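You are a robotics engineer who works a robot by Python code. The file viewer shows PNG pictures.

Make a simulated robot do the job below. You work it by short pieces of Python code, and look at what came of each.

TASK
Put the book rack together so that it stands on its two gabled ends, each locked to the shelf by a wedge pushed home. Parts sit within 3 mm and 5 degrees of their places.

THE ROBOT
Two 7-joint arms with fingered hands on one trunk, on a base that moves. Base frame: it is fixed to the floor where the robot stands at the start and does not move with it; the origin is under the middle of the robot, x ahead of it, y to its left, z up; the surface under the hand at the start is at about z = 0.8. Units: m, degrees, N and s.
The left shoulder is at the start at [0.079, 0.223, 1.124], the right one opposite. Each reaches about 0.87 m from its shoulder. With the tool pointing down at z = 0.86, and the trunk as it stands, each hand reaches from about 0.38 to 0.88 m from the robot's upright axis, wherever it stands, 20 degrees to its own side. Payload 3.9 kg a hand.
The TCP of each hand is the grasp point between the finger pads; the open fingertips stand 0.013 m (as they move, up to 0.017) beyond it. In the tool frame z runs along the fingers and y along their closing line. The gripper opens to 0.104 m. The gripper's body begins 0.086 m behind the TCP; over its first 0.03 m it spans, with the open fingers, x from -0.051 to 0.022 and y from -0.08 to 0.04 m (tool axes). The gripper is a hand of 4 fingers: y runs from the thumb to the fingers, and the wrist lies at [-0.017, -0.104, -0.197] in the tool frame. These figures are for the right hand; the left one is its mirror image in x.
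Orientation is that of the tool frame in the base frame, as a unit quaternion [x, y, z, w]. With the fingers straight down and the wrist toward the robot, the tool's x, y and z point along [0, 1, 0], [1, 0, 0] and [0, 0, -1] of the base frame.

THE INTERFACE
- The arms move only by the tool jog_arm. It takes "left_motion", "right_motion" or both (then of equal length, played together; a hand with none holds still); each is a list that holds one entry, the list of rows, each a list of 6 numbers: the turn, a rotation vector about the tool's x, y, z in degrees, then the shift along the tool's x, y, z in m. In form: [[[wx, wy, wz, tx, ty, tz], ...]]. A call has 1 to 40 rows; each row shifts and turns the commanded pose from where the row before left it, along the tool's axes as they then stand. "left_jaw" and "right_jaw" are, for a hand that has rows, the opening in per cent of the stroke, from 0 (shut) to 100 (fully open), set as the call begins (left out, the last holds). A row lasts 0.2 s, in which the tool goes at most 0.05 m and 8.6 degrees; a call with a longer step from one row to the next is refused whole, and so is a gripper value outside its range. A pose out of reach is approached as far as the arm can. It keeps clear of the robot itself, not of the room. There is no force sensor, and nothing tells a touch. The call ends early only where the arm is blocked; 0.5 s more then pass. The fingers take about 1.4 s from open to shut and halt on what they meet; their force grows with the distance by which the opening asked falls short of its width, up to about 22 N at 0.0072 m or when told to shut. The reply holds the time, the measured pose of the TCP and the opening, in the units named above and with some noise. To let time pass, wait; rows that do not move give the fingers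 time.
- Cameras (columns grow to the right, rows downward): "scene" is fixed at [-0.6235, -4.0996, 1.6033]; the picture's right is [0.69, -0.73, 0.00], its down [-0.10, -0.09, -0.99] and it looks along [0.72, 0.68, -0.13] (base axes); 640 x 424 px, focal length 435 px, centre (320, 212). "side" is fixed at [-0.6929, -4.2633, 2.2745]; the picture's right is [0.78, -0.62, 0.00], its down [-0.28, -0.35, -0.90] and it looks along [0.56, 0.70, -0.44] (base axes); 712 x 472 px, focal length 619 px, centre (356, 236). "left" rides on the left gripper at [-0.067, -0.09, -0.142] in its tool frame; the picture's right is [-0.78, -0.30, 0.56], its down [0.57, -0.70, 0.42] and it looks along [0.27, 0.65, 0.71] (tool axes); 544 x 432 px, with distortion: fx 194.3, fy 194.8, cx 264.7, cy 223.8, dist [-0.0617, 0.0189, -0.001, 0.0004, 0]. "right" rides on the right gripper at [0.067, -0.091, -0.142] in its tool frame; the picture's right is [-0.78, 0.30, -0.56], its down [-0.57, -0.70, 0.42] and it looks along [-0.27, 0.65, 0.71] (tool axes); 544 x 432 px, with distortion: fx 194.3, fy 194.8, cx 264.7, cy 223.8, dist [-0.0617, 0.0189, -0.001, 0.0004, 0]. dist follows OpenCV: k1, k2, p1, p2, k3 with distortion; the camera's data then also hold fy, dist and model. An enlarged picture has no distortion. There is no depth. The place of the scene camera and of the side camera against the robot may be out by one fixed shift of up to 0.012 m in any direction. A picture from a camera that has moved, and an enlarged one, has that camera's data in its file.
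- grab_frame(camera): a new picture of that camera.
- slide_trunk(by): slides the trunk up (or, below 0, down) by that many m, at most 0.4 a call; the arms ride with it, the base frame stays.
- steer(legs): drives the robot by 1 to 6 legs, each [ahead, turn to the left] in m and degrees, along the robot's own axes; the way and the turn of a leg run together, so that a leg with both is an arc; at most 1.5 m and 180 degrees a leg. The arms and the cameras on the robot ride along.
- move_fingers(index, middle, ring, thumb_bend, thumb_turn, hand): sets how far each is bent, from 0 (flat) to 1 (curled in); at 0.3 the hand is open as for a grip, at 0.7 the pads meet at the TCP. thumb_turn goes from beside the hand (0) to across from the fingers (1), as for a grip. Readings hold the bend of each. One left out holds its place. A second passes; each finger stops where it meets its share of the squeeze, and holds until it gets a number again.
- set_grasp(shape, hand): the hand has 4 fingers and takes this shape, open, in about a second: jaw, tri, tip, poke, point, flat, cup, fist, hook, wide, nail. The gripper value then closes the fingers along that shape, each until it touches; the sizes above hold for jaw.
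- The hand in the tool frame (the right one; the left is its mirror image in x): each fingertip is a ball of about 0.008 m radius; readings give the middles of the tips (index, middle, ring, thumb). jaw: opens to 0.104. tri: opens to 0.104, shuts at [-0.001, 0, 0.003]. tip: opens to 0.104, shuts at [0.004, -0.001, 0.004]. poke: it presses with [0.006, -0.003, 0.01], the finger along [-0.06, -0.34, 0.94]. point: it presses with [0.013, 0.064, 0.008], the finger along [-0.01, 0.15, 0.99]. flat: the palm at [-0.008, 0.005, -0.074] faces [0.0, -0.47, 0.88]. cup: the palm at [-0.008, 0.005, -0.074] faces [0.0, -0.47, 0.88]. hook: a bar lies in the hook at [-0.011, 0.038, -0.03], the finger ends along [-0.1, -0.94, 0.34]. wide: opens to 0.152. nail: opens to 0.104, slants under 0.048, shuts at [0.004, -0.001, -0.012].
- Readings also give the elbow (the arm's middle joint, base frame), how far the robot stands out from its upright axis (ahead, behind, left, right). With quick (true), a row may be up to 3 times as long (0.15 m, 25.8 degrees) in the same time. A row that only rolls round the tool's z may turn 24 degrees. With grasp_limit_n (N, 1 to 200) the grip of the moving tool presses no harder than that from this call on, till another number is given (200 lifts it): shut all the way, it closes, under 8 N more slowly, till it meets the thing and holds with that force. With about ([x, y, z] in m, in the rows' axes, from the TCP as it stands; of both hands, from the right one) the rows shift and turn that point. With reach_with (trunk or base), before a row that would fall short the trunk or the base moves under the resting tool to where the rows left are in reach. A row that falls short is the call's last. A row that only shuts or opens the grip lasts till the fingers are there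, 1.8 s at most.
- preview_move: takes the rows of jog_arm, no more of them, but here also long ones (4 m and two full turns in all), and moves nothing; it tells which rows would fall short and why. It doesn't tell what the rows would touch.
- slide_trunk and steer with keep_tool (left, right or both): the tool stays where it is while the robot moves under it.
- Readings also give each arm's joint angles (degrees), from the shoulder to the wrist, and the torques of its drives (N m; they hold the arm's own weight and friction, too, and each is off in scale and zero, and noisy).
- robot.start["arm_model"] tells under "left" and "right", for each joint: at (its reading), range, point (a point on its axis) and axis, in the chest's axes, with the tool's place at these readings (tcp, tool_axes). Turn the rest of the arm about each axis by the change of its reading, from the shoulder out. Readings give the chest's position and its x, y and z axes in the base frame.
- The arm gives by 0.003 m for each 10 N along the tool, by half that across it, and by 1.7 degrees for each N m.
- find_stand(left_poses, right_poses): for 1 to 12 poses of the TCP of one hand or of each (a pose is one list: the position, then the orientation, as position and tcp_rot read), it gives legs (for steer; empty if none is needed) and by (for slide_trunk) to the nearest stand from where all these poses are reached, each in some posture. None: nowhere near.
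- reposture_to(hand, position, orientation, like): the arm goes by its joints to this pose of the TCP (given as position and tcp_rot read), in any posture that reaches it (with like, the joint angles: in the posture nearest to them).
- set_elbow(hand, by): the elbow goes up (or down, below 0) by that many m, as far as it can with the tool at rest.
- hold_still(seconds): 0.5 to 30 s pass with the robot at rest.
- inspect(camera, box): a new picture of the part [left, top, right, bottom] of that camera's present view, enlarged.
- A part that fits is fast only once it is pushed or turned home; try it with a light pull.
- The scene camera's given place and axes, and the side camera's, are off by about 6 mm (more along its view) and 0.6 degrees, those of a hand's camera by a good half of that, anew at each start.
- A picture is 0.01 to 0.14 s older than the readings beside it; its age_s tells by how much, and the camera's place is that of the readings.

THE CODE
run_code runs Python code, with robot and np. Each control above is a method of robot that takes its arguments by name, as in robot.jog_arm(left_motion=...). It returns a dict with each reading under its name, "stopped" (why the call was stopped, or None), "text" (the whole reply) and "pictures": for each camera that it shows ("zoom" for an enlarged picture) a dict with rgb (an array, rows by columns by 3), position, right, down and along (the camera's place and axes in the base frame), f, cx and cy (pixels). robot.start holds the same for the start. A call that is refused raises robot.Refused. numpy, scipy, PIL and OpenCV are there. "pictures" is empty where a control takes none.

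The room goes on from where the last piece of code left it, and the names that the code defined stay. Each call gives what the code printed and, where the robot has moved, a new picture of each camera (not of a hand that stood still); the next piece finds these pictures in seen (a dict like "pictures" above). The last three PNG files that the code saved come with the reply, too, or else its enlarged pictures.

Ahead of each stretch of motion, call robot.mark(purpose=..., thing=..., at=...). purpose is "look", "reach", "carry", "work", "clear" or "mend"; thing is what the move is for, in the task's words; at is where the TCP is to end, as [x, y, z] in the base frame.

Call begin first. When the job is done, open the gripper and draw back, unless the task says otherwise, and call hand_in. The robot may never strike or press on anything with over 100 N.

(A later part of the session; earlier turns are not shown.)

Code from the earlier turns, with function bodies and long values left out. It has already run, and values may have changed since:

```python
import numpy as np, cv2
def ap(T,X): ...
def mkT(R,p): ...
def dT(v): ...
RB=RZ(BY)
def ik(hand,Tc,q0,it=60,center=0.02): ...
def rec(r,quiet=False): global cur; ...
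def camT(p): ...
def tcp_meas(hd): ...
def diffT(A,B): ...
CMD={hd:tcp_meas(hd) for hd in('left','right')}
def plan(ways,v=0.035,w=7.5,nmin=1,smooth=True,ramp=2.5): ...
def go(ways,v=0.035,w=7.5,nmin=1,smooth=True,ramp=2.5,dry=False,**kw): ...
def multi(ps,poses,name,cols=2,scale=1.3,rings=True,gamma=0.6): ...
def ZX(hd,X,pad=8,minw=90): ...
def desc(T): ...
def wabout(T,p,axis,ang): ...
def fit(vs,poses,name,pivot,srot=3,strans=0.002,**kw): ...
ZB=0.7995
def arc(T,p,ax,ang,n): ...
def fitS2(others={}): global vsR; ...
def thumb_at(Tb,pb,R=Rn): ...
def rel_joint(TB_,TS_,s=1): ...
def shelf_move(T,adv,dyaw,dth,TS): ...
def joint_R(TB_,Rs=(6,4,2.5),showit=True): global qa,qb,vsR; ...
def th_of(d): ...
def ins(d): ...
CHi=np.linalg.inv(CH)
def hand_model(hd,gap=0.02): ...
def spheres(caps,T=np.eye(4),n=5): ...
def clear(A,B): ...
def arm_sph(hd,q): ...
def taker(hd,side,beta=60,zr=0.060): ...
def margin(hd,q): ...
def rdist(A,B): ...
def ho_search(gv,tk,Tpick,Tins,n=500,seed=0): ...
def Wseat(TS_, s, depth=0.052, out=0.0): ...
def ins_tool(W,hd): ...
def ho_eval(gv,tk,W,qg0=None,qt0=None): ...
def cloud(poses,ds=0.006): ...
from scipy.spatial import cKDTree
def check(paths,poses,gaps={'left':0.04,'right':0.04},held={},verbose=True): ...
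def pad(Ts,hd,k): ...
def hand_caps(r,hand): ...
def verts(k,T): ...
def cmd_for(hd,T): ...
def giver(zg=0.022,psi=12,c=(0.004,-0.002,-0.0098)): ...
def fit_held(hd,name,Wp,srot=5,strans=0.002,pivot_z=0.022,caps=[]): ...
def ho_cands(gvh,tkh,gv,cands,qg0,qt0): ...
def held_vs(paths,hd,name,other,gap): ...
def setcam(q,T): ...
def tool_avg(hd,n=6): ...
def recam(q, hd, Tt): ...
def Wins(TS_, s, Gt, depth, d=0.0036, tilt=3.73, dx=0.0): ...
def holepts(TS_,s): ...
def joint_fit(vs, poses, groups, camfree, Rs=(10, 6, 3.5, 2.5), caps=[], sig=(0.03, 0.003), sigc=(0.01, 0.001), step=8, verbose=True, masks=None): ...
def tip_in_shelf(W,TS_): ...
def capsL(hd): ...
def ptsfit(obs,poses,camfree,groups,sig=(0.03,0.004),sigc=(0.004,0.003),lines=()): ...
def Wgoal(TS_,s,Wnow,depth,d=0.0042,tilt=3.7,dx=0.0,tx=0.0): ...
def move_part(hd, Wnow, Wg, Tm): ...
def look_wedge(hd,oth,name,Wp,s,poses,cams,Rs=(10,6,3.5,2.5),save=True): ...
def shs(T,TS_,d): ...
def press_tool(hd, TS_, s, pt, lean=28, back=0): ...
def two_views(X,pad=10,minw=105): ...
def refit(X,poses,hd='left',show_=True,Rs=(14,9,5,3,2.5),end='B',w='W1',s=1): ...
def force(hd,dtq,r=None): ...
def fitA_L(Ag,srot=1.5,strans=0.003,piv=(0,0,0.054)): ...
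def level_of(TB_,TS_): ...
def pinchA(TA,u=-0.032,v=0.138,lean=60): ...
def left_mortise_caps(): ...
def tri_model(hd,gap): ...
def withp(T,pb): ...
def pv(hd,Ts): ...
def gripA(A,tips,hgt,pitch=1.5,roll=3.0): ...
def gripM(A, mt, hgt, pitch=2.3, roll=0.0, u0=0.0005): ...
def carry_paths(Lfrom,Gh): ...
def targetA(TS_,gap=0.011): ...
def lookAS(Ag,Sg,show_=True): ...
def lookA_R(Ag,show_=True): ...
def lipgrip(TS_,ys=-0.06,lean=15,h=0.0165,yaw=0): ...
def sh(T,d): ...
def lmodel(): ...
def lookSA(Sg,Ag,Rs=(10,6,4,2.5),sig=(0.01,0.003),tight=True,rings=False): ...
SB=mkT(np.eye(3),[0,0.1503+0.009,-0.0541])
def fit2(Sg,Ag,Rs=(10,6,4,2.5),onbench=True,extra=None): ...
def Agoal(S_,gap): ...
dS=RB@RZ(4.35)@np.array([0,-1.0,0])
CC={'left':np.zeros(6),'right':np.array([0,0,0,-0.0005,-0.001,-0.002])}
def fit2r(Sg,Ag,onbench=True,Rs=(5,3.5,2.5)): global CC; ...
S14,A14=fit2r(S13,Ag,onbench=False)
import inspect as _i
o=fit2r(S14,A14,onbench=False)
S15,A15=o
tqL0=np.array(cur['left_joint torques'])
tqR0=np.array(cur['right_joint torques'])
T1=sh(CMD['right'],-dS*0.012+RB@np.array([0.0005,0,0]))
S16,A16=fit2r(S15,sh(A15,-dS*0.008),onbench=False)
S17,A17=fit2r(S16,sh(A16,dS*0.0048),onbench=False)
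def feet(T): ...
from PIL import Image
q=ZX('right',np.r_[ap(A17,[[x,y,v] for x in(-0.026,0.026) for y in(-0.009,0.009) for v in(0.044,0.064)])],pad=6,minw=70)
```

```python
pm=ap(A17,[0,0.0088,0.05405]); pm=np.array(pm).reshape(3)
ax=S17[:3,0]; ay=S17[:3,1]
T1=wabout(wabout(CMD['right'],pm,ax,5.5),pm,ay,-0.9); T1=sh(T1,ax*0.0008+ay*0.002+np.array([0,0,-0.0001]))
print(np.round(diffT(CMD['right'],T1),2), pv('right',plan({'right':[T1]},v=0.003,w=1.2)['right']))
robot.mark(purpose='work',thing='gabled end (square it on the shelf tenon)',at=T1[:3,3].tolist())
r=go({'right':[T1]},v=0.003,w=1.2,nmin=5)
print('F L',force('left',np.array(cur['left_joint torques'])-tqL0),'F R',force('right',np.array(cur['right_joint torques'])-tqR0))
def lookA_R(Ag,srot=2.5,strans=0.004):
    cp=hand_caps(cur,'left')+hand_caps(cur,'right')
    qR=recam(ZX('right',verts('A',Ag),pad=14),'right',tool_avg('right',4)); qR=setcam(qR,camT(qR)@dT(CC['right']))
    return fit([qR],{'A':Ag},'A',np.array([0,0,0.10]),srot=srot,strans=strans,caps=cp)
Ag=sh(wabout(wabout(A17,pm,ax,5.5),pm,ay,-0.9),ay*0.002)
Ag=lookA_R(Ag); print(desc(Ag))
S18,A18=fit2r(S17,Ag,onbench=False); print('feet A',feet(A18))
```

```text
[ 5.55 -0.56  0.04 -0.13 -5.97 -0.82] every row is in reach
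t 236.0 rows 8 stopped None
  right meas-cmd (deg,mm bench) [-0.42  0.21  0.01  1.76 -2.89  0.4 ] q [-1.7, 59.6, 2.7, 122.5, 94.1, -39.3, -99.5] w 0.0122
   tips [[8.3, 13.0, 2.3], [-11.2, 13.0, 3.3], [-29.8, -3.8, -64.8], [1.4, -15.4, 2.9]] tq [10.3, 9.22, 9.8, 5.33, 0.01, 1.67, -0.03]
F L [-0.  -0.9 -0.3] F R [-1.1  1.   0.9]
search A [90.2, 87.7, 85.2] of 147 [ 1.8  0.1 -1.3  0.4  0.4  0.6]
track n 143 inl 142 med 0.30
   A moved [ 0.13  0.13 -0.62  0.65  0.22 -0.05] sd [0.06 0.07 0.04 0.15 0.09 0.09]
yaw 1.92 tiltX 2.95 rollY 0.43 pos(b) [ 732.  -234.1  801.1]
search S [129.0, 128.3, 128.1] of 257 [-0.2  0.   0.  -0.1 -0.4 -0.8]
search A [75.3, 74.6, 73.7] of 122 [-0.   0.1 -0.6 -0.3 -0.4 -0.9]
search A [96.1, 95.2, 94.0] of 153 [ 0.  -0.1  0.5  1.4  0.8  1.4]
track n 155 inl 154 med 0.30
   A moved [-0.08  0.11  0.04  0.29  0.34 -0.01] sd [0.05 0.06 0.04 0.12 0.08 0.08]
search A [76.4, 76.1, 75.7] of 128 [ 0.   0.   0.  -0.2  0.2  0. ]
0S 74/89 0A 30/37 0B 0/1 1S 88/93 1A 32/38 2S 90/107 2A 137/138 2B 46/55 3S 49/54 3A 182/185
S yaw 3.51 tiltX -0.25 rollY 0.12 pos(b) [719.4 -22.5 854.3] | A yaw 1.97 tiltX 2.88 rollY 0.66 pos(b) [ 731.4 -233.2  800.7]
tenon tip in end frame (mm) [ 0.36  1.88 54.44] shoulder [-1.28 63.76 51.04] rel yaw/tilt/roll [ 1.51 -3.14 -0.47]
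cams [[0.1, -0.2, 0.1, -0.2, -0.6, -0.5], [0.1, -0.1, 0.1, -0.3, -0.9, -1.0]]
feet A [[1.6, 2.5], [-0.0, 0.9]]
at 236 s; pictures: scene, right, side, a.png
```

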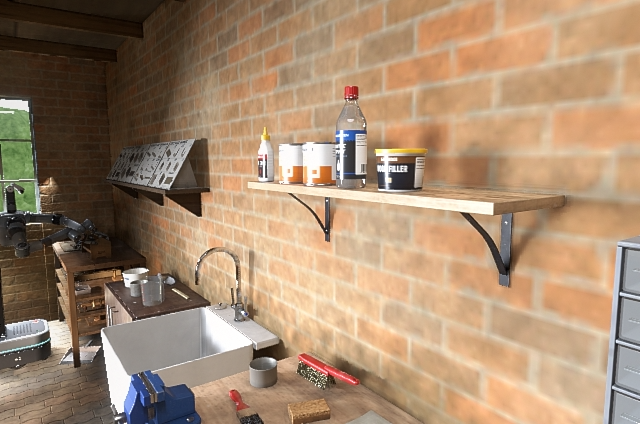

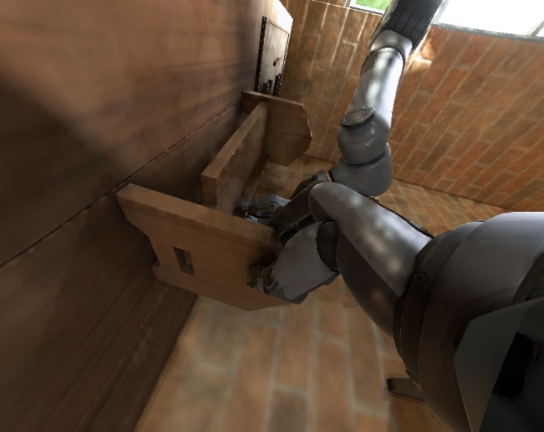

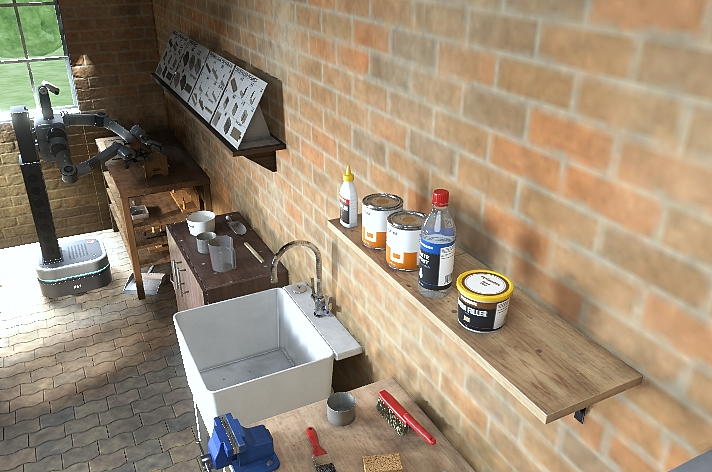

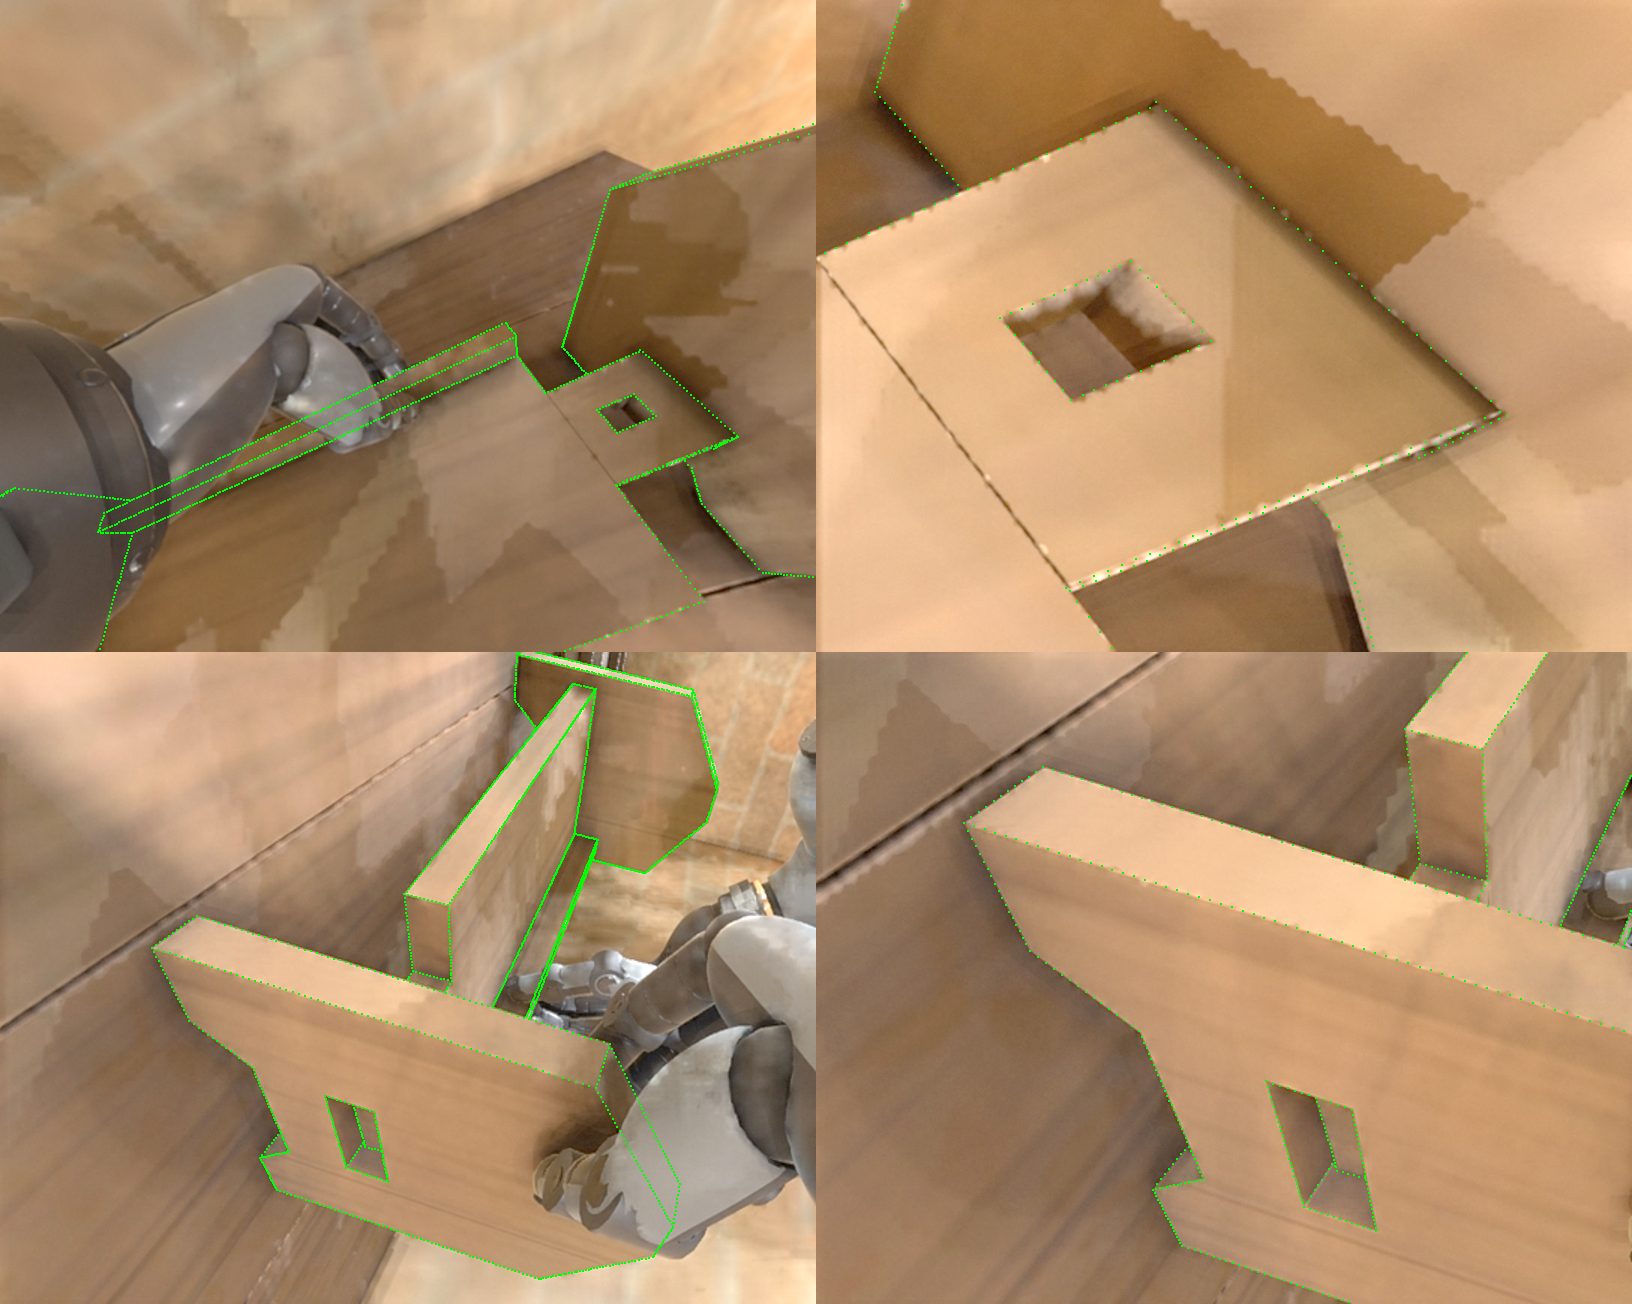

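```python
pm=np.array(ap(A18,[0,0,0.05405])).reshape(3); ax=S18[:3,0]; ay=S18[:3,1]
M=lambda T: sh(wabout(wabout(T,pm,[0,0,1],2.0),pm,ay,-0.5),ay*0.024+np.array([0,0,0.0002]))
T1=M(CMD['right']); print(np.round(diffT(CMD['right'],T1),2))
robot.mark(purpose='work',thing='gabled end (slide along the shelf tenon)',at=T1[:3,3].tolist())
r=go({'right':[T1]},v=0.005,w=1.2,nmin=5)
print('F L',force('left',np.array(cur['left_joint torques'])-tqL0),'F R',force('right',np.array(cur['right_joint torques'])-tqR0))
Ag=lookA_R(wabout(M(A18),ap(M(A18),[0,0,0.13]).reshape(3),ax,-2),srot=3); print(desc(Ag))
S19,A19=fit2r(S18,Ag,onbench=False); print('feet A',feet(A19))
```

```text
[ 0.02 -0.5   2.   -2.09 22.68 -0.21]
t 238.0 rows 7 stopped None
  right meas-cmd (deg,mm bench) [-0.27  0.23 -0.05  1.19 -3.64  0.17] q [-0.1, 59.0, 0.2, 123.6, 92.9, -38.9, -99.0] w 0.0122
   tips [[8.3, 13.0, 2.3], [-11.2, 13.0, 3.3], [-29.8, -3.8, -64.8], [1.4, -15.4, 2.9]] tq [11.2, 8.59, 9.41, 5.41, -0.06, 1.65, 0.07]
F L [ 0.5 -1.2 -1.2] F R [1.6 2.8 0.2]
search A [72.6, 71.3, 69.0] of 147 [ 1.1  0.6 -0.4 -0.5 -0.5 -1.8]
track n 140 inl 137 med 0.33
   A moved [-0.25 -0.54 -0.36  1.09 -0.22  1.56] sd [0.06 0.07 0.04 0.14 0.09 0.1 ]
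yaw 3.28 tiltX 1.73 rollY 0.27 pos(b) [ 730.  -212.6  800.4]
search S [96.5, 96.3, 95.8] of 229 [-0.1  0.   0.1 -1.1  0.3 -0.5]
search A [84.4, 84.3, 84.0] of 148 [-0.2 -0.3 -0.1  0.2 -0.7  0.1]
search A [72.7, 71.6, 69.7] of 149 [ 0.2  0.2  0.   0.5 -0.3  0.1]
track n 147 inl 123 med 0.28
   A moved [ 0.07 -0.16  0.29 -0.08  0.13  0.85] sd [0.07 0.07 0.04 0.14 0.1  0.11]
search A [82.5, 82.1, 81.7] of 144 [ 0.  -0.  -0.   0.   0.3  0.1]
0S 74/94 0A 47/54 1S 48/64 1A 26/37 2S 92/114 2A 134/135 2B 45/56 3S 45/57 3A 167/172
S yaw 3.56 tiltX -0.21 rollY -0.01 pos(b) [718.7 -22.3 854.2] | A yaw 3.34 tiltX 1.86 rollY 0.10 pos(b) [ 730.4 -212.8  800.7]
tenon tip in end frame (mm) [  0.14 -19.41  54.89] shoulder [-0.09 42.54 52.66] rel yaw/tilt/roll [ 0.21 -2.07 -0.1 ]
cams [[-0.0, -0.0, 0.0, -0.4, -0.4, -0.3], [0.1, 0.2, 0.1, -1.1, -0.7, -1.3]]
feet A [[1.0, 1.6], [0.8, 1.4]]
at 238 s; pictures: scene, right, side, a.png
```

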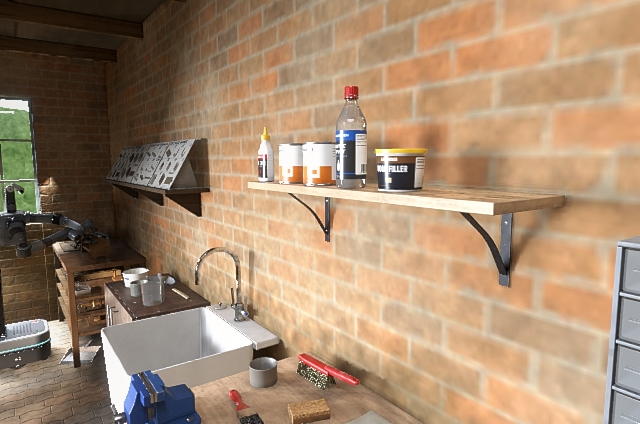

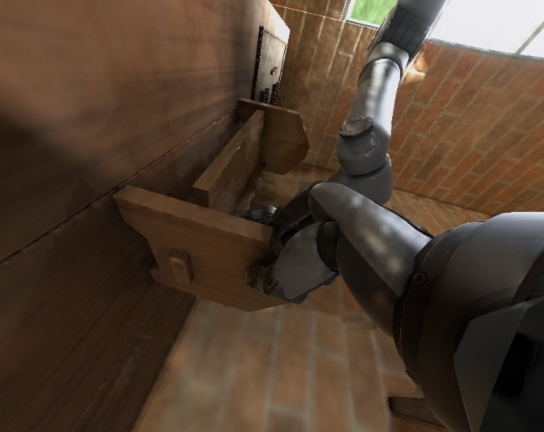

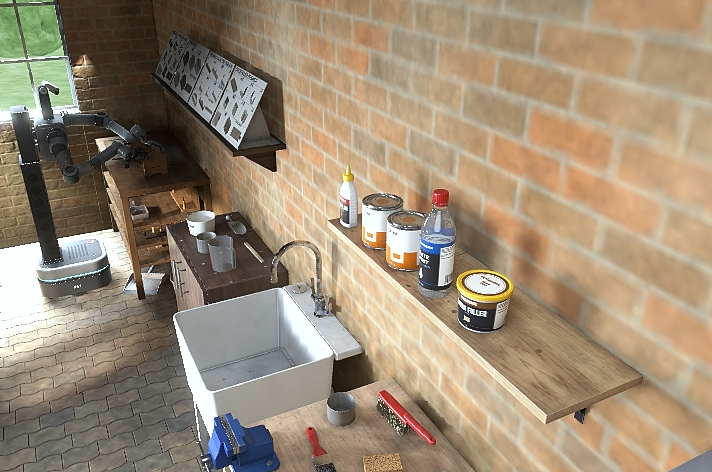

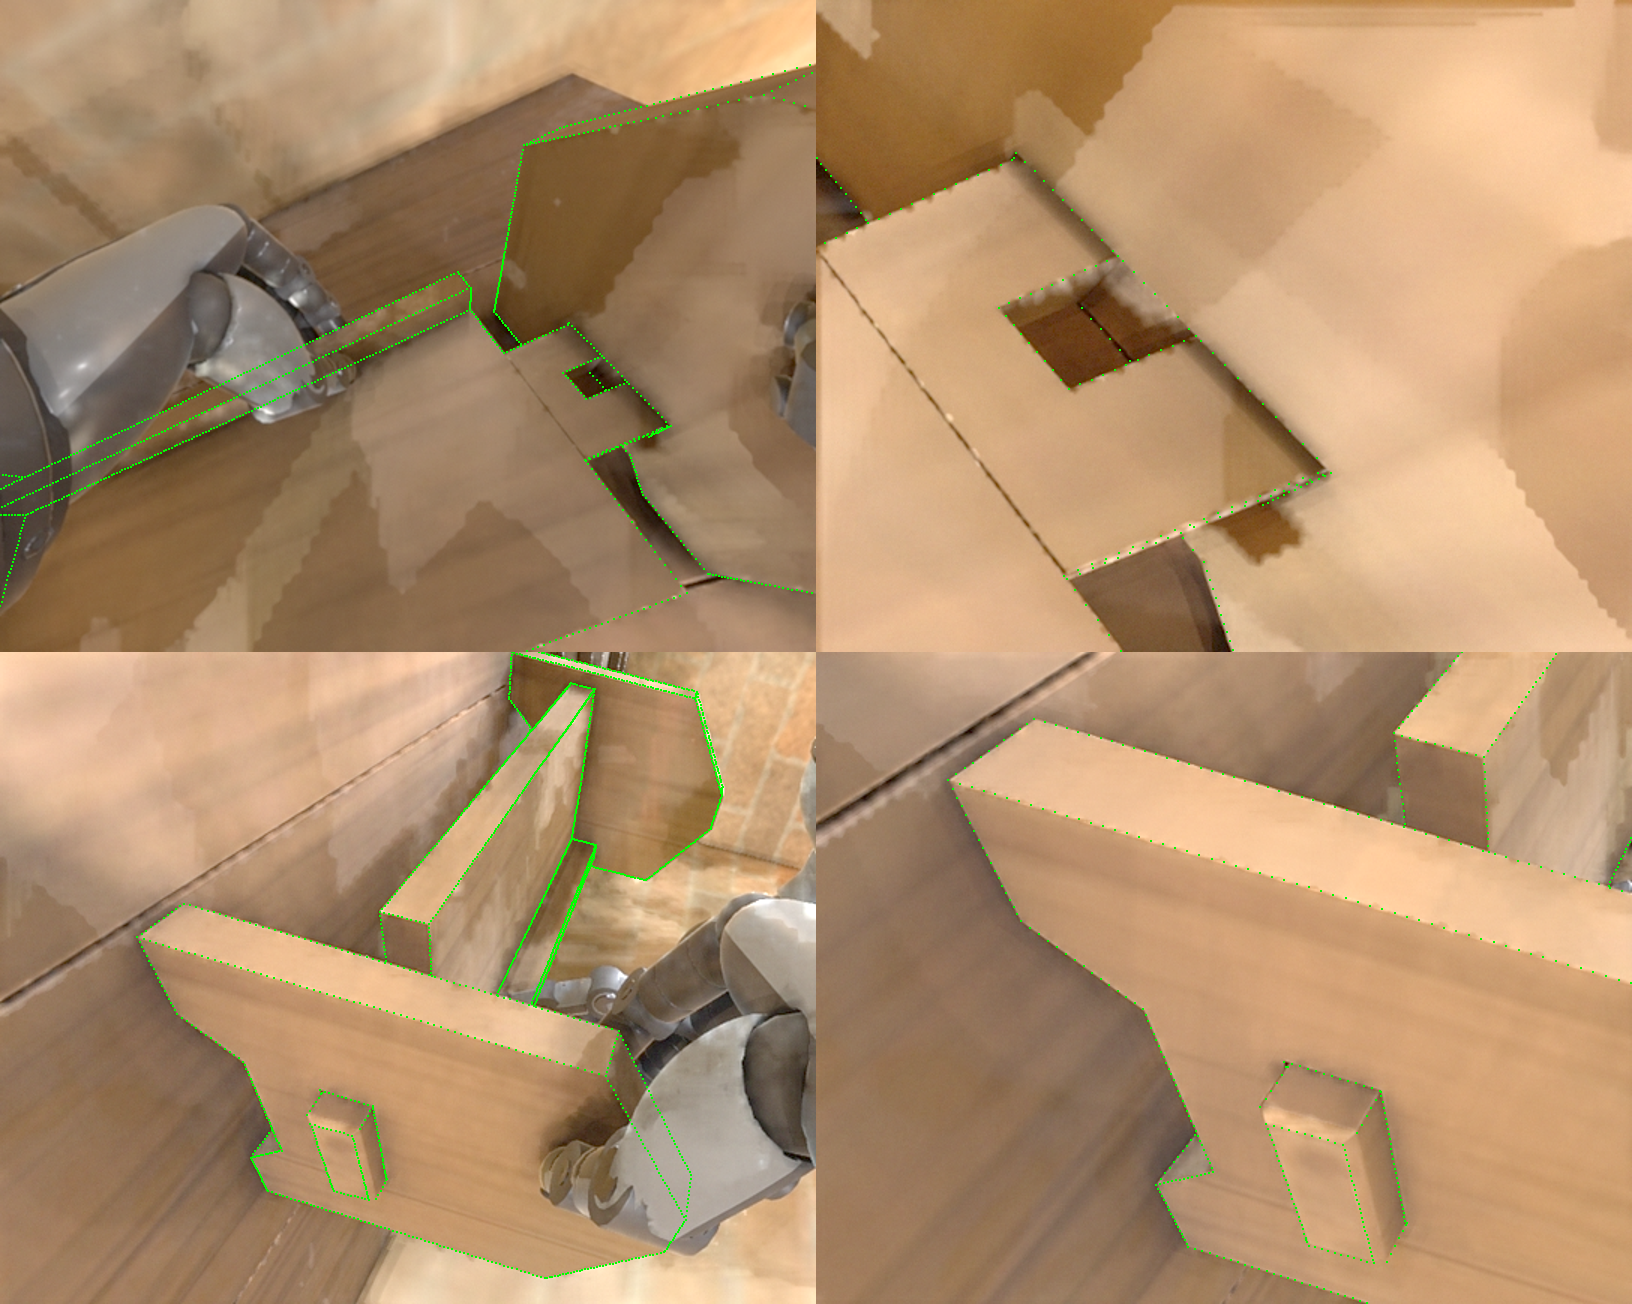

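```python
ax=S19[:3,0]; ay=S19[:3,1]
T1=sh(CMD['right'],ay*0.0375); T1[2,3]=CMD['right'][2,3]-0.0003
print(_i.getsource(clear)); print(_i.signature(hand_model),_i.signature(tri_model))
qR,e,_=ik('right',CHi@T1,list(cur['right_joint angles'])); qL=cur['left_joint angles']
HA=spheres(hand_model('left',0.012),CMD['left']); HB=spheres(hand_model('right',0.016),T1); a=arm_sph('left',qL); b=arm_sph('right',qR)
print('clear hh',clear(HA,HB),'aa',clear(a,b),'aH',clear(a,HB),'Ha',clear(HA,b))
XA=cloud({'A':sh(A19,ay*0.034)},0.005); print('L hand vs A',(cKDTree(XA).query(HA[0])[0]-HA[1]).min(),'L arm vs A',(cKDTree(XA).query(a[0])[0]-a[1]).min())
print(pv('right',plan({'right':[T1]},v=0.007)['right']))
```

```text
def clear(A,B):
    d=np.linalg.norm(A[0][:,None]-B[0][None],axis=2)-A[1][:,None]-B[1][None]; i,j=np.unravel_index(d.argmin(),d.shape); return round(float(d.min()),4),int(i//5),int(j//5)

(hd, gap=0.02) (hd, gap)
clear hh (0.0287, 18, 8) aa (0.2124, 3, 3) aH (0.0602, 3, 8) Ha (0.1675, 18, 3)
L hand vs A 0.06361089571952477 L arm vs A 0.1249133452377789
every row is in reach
at 238 s; pictures: scene, side
```

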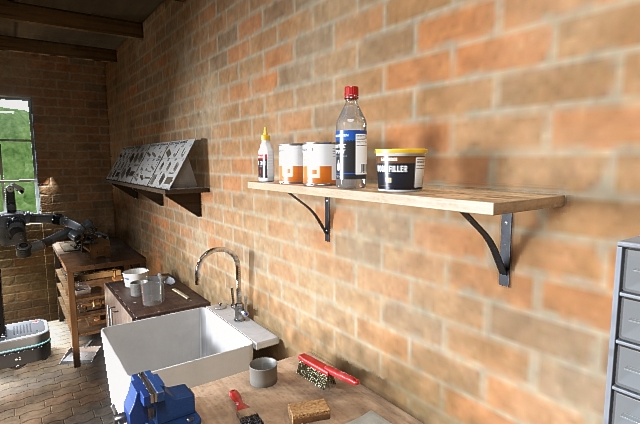

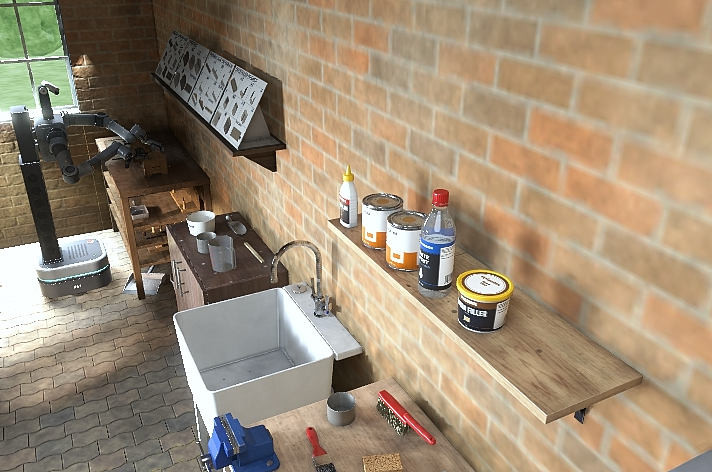

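```python
robot.mark(purpose='work',thing='gabled end (slide up to the shelf shoulder)',at=T1[:3,3].tolist())
r=go({'right':[T1]},v=0.006,w=1.2,nmin=5)
print('F L',force('left',np.array(cur['left_joint torques'])-tqL0),'F R',force('right',np.array(cur['right_joint torques'])-tqR0))
Ag=sh(A19,ay*0.0325); Ag=wabout(Ag,ap(Ag,[0,0,0.054]).reshape(3),ax,-1.5)
Ag=lookA_R(Ag,srot=2); print(desc(Ag))
S20,A20=fit2r(S19,Ag,onbench=False); print('feet A',feet(A20))
```

```text
t 239.8 rows 9 stopped None
  right meas-cmd (deg,mm bench) [-0.33  0.1  -0.11  2.61 -5.02 -0.74] q [2.3, 58.5, -6.0, 126.9, 83.0, -35.5, -90.4] w 0.0121
   tips [[8.3, 13.0, 2.3], [-11.4, 14.2, 3.9], [-29.8, -3.8, -64.8], [-0.5, -16.2, 2.6]] tq [10.5, 7.54, 8.42, 6.38, -0.1, 1.61, -0.04]
F L [ 0.8 -1.7 -0.9] F R [ 1.8  4.9 -0.8]
search A [70.2, 68.6, 67.0] of 148 [-0.1  0.6  0.9 -1.2 -0.4  0.7]
track n 135 inl 126 med 0.25
   A moved [-0.56  0.27 -0.42  0.53 -0.06 -0.84] sd [0.07 0.07 0.05 0.14 0.1  0.1 ]
yaw 3.88 tiltX -0.33 rollY 0.93 pos(b) [ 726.8 -182.5  800.4]
search S [35.4, 35.2, 35.1] of 140 [ 0.1  0.3 -0.1  0.8  2.1 -1.3]
search A [55.5, 54.8, 54.7] of 98 [-0.1 -0.3 -0.3  0.6  0.1 -0.4]
search A [66.0, 65.7, 59.3] of 147 [0.2 0.2 0.3 1.4 0.5 1.8]
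track n 134 inl 121 med 0.27
   A moved [-0.38  0.3  -0.12 -1.14 -1.17 -0.28] sd [0.07 0.08 0.05 0.17 0.12 0.12]
search A [54.0, 53.9, 52.4] of 102 [ 0.  -0.  -0.  -0.4 -0.4 -0.4]
0S 47/58 0A 54/70 1S 6/7 1A 25/27 2S 118/138 2A 122/129 2B 44/57 3S 62/66 3A 147/154
S yaw 3.33 tiltX -0.33 rollY 0.07 pos(b) [719.6 -19.4 854.4] | A yaw 3.63 tiltX -0.43 rollY 0.90 pos(b) [ 727.5 -181.4  801.9]
tenon tip in end frame (mm) [  0.43 -50.28  53.41] shoulder [ 0.75 11.72 53.52] rel yaw/tilt/roll [-0.3   0.1  -0.83]
cams [[-0.0, -0.4, 0.2, -0.2, -1.3, -1.2], [-0.0, -0.1, -0.0, 1.7, -1.1, 0.0]]
feet A [[3.5, 3.4], [1.3, 1.2]]
at 240 s; pictures: scene, right, side, a.png
```

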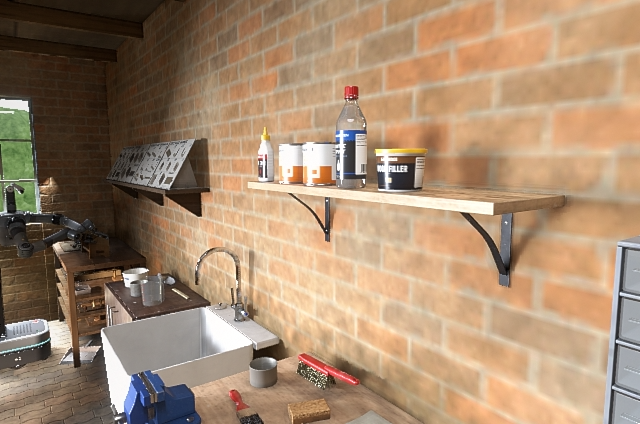

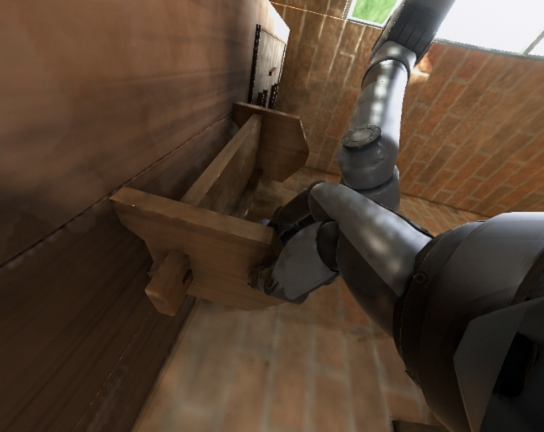

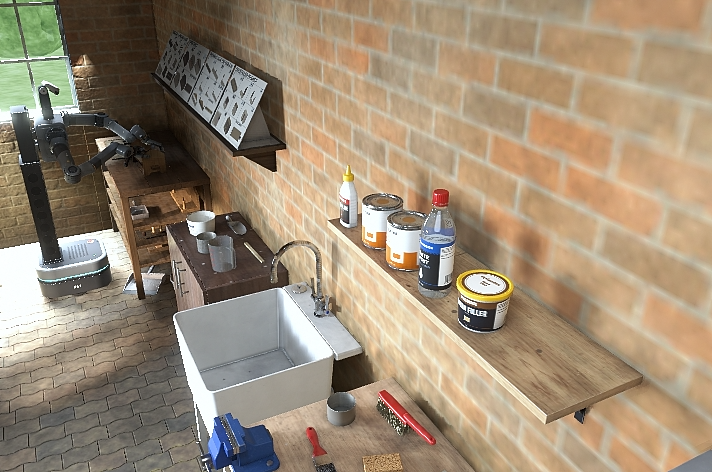

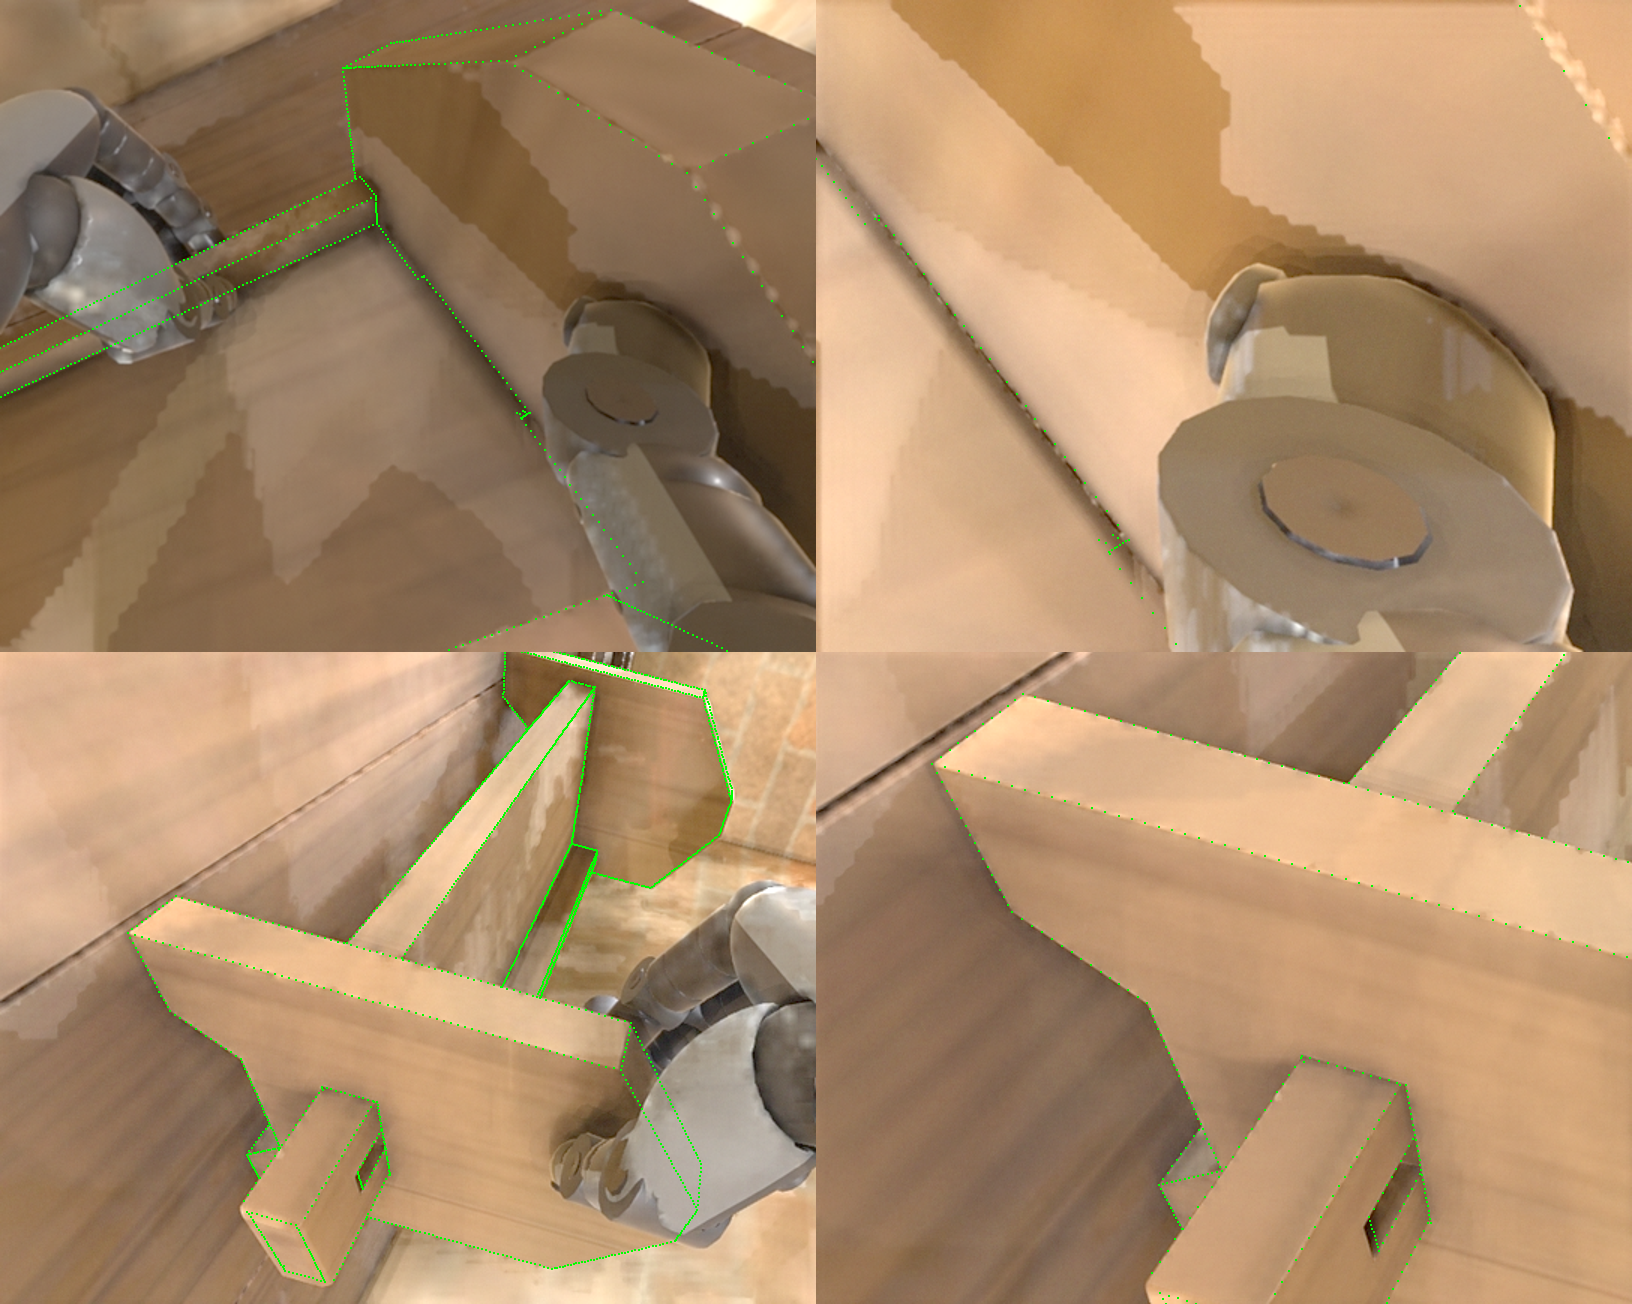

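```python
def rel_R(Sg,Ag,hd='right',s=-1,Rs=(10,6,4,2.5),name='A'):
    cp=hand_caps(cur,'left')+hand_caps(cur,'right'); Tm=tool_avg(hd,4)
    XX=[np.r_[verts(name,Ag),verts('S',Sg)],np.r_[ap(Sg,[[x,s*y,z] for x in(-0.025,0.025) for y in(0.165,0.212) for z in(-0.009,0.009)])]]
    vs=[recam(ZX(hd,X,pad=10,minw=90),hd,Tm) for X in XX]
    po,qs=joint_fit([(q,['S',name],'R') for q in vs],{'S':Sg,name:Ag},[['S'],[name]],[],Rs=Rs,caps=cp,sig=(0.02,0.004))
    print('S',desc(po['S']),'| end',desc(po[name])); rel_joint(po[name],po['S'],s); return po,qs
Sg=A20@mkT(np.eye(3),[0,0.1592,0.05405])
po,qs=rel_R(Sg,A20); multi(qs,po,'a.png',cols=2,scale=1.6,rings=False)
q=ZX('left',ap(Sg,[[x,-0.15,z] for x in(0.0,0.065) for z in(0.009,0.035)]),pad=6,minw=80)
im=q['rgb'].astype(float); im=np.clip(im*255/np.percentile(im,99.5),0,255).astype(np.uint8)
Image.fromarray(im).resize((im.shape[1]*2,im.shape[0]*2),Image.LANCZOS).save('b.png')
```

```text
view 0 S n 153 inl 130;  view 0 A n 122 inl 117;  view 1 S n 109 inl 100;  view 1 A n 77 inl 71;
[[ 0.25 -0.94 -0.08  2.72  0.04 -1.19]
 [ 0.11 -0.11 -0.04  1.24 -0.66 -1.18]]
S yaw 3.55 tiltX -0.17 rollY -0.04 pos(b) [721.  -21.9 853.5] | end yaw 3.59 tiltX -0.31 rollY 0.79 pos(b) [ 728.8 -182.   800.7]
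tenon tip in end frame (mm) [  1.34 -51.99  53.22] shoulder [ 1.38 10.01 53.36] rel yaw/tilt/roll [-0.04  0.14 -0.83]
at 240 s; pictures: a.png, b.png
```

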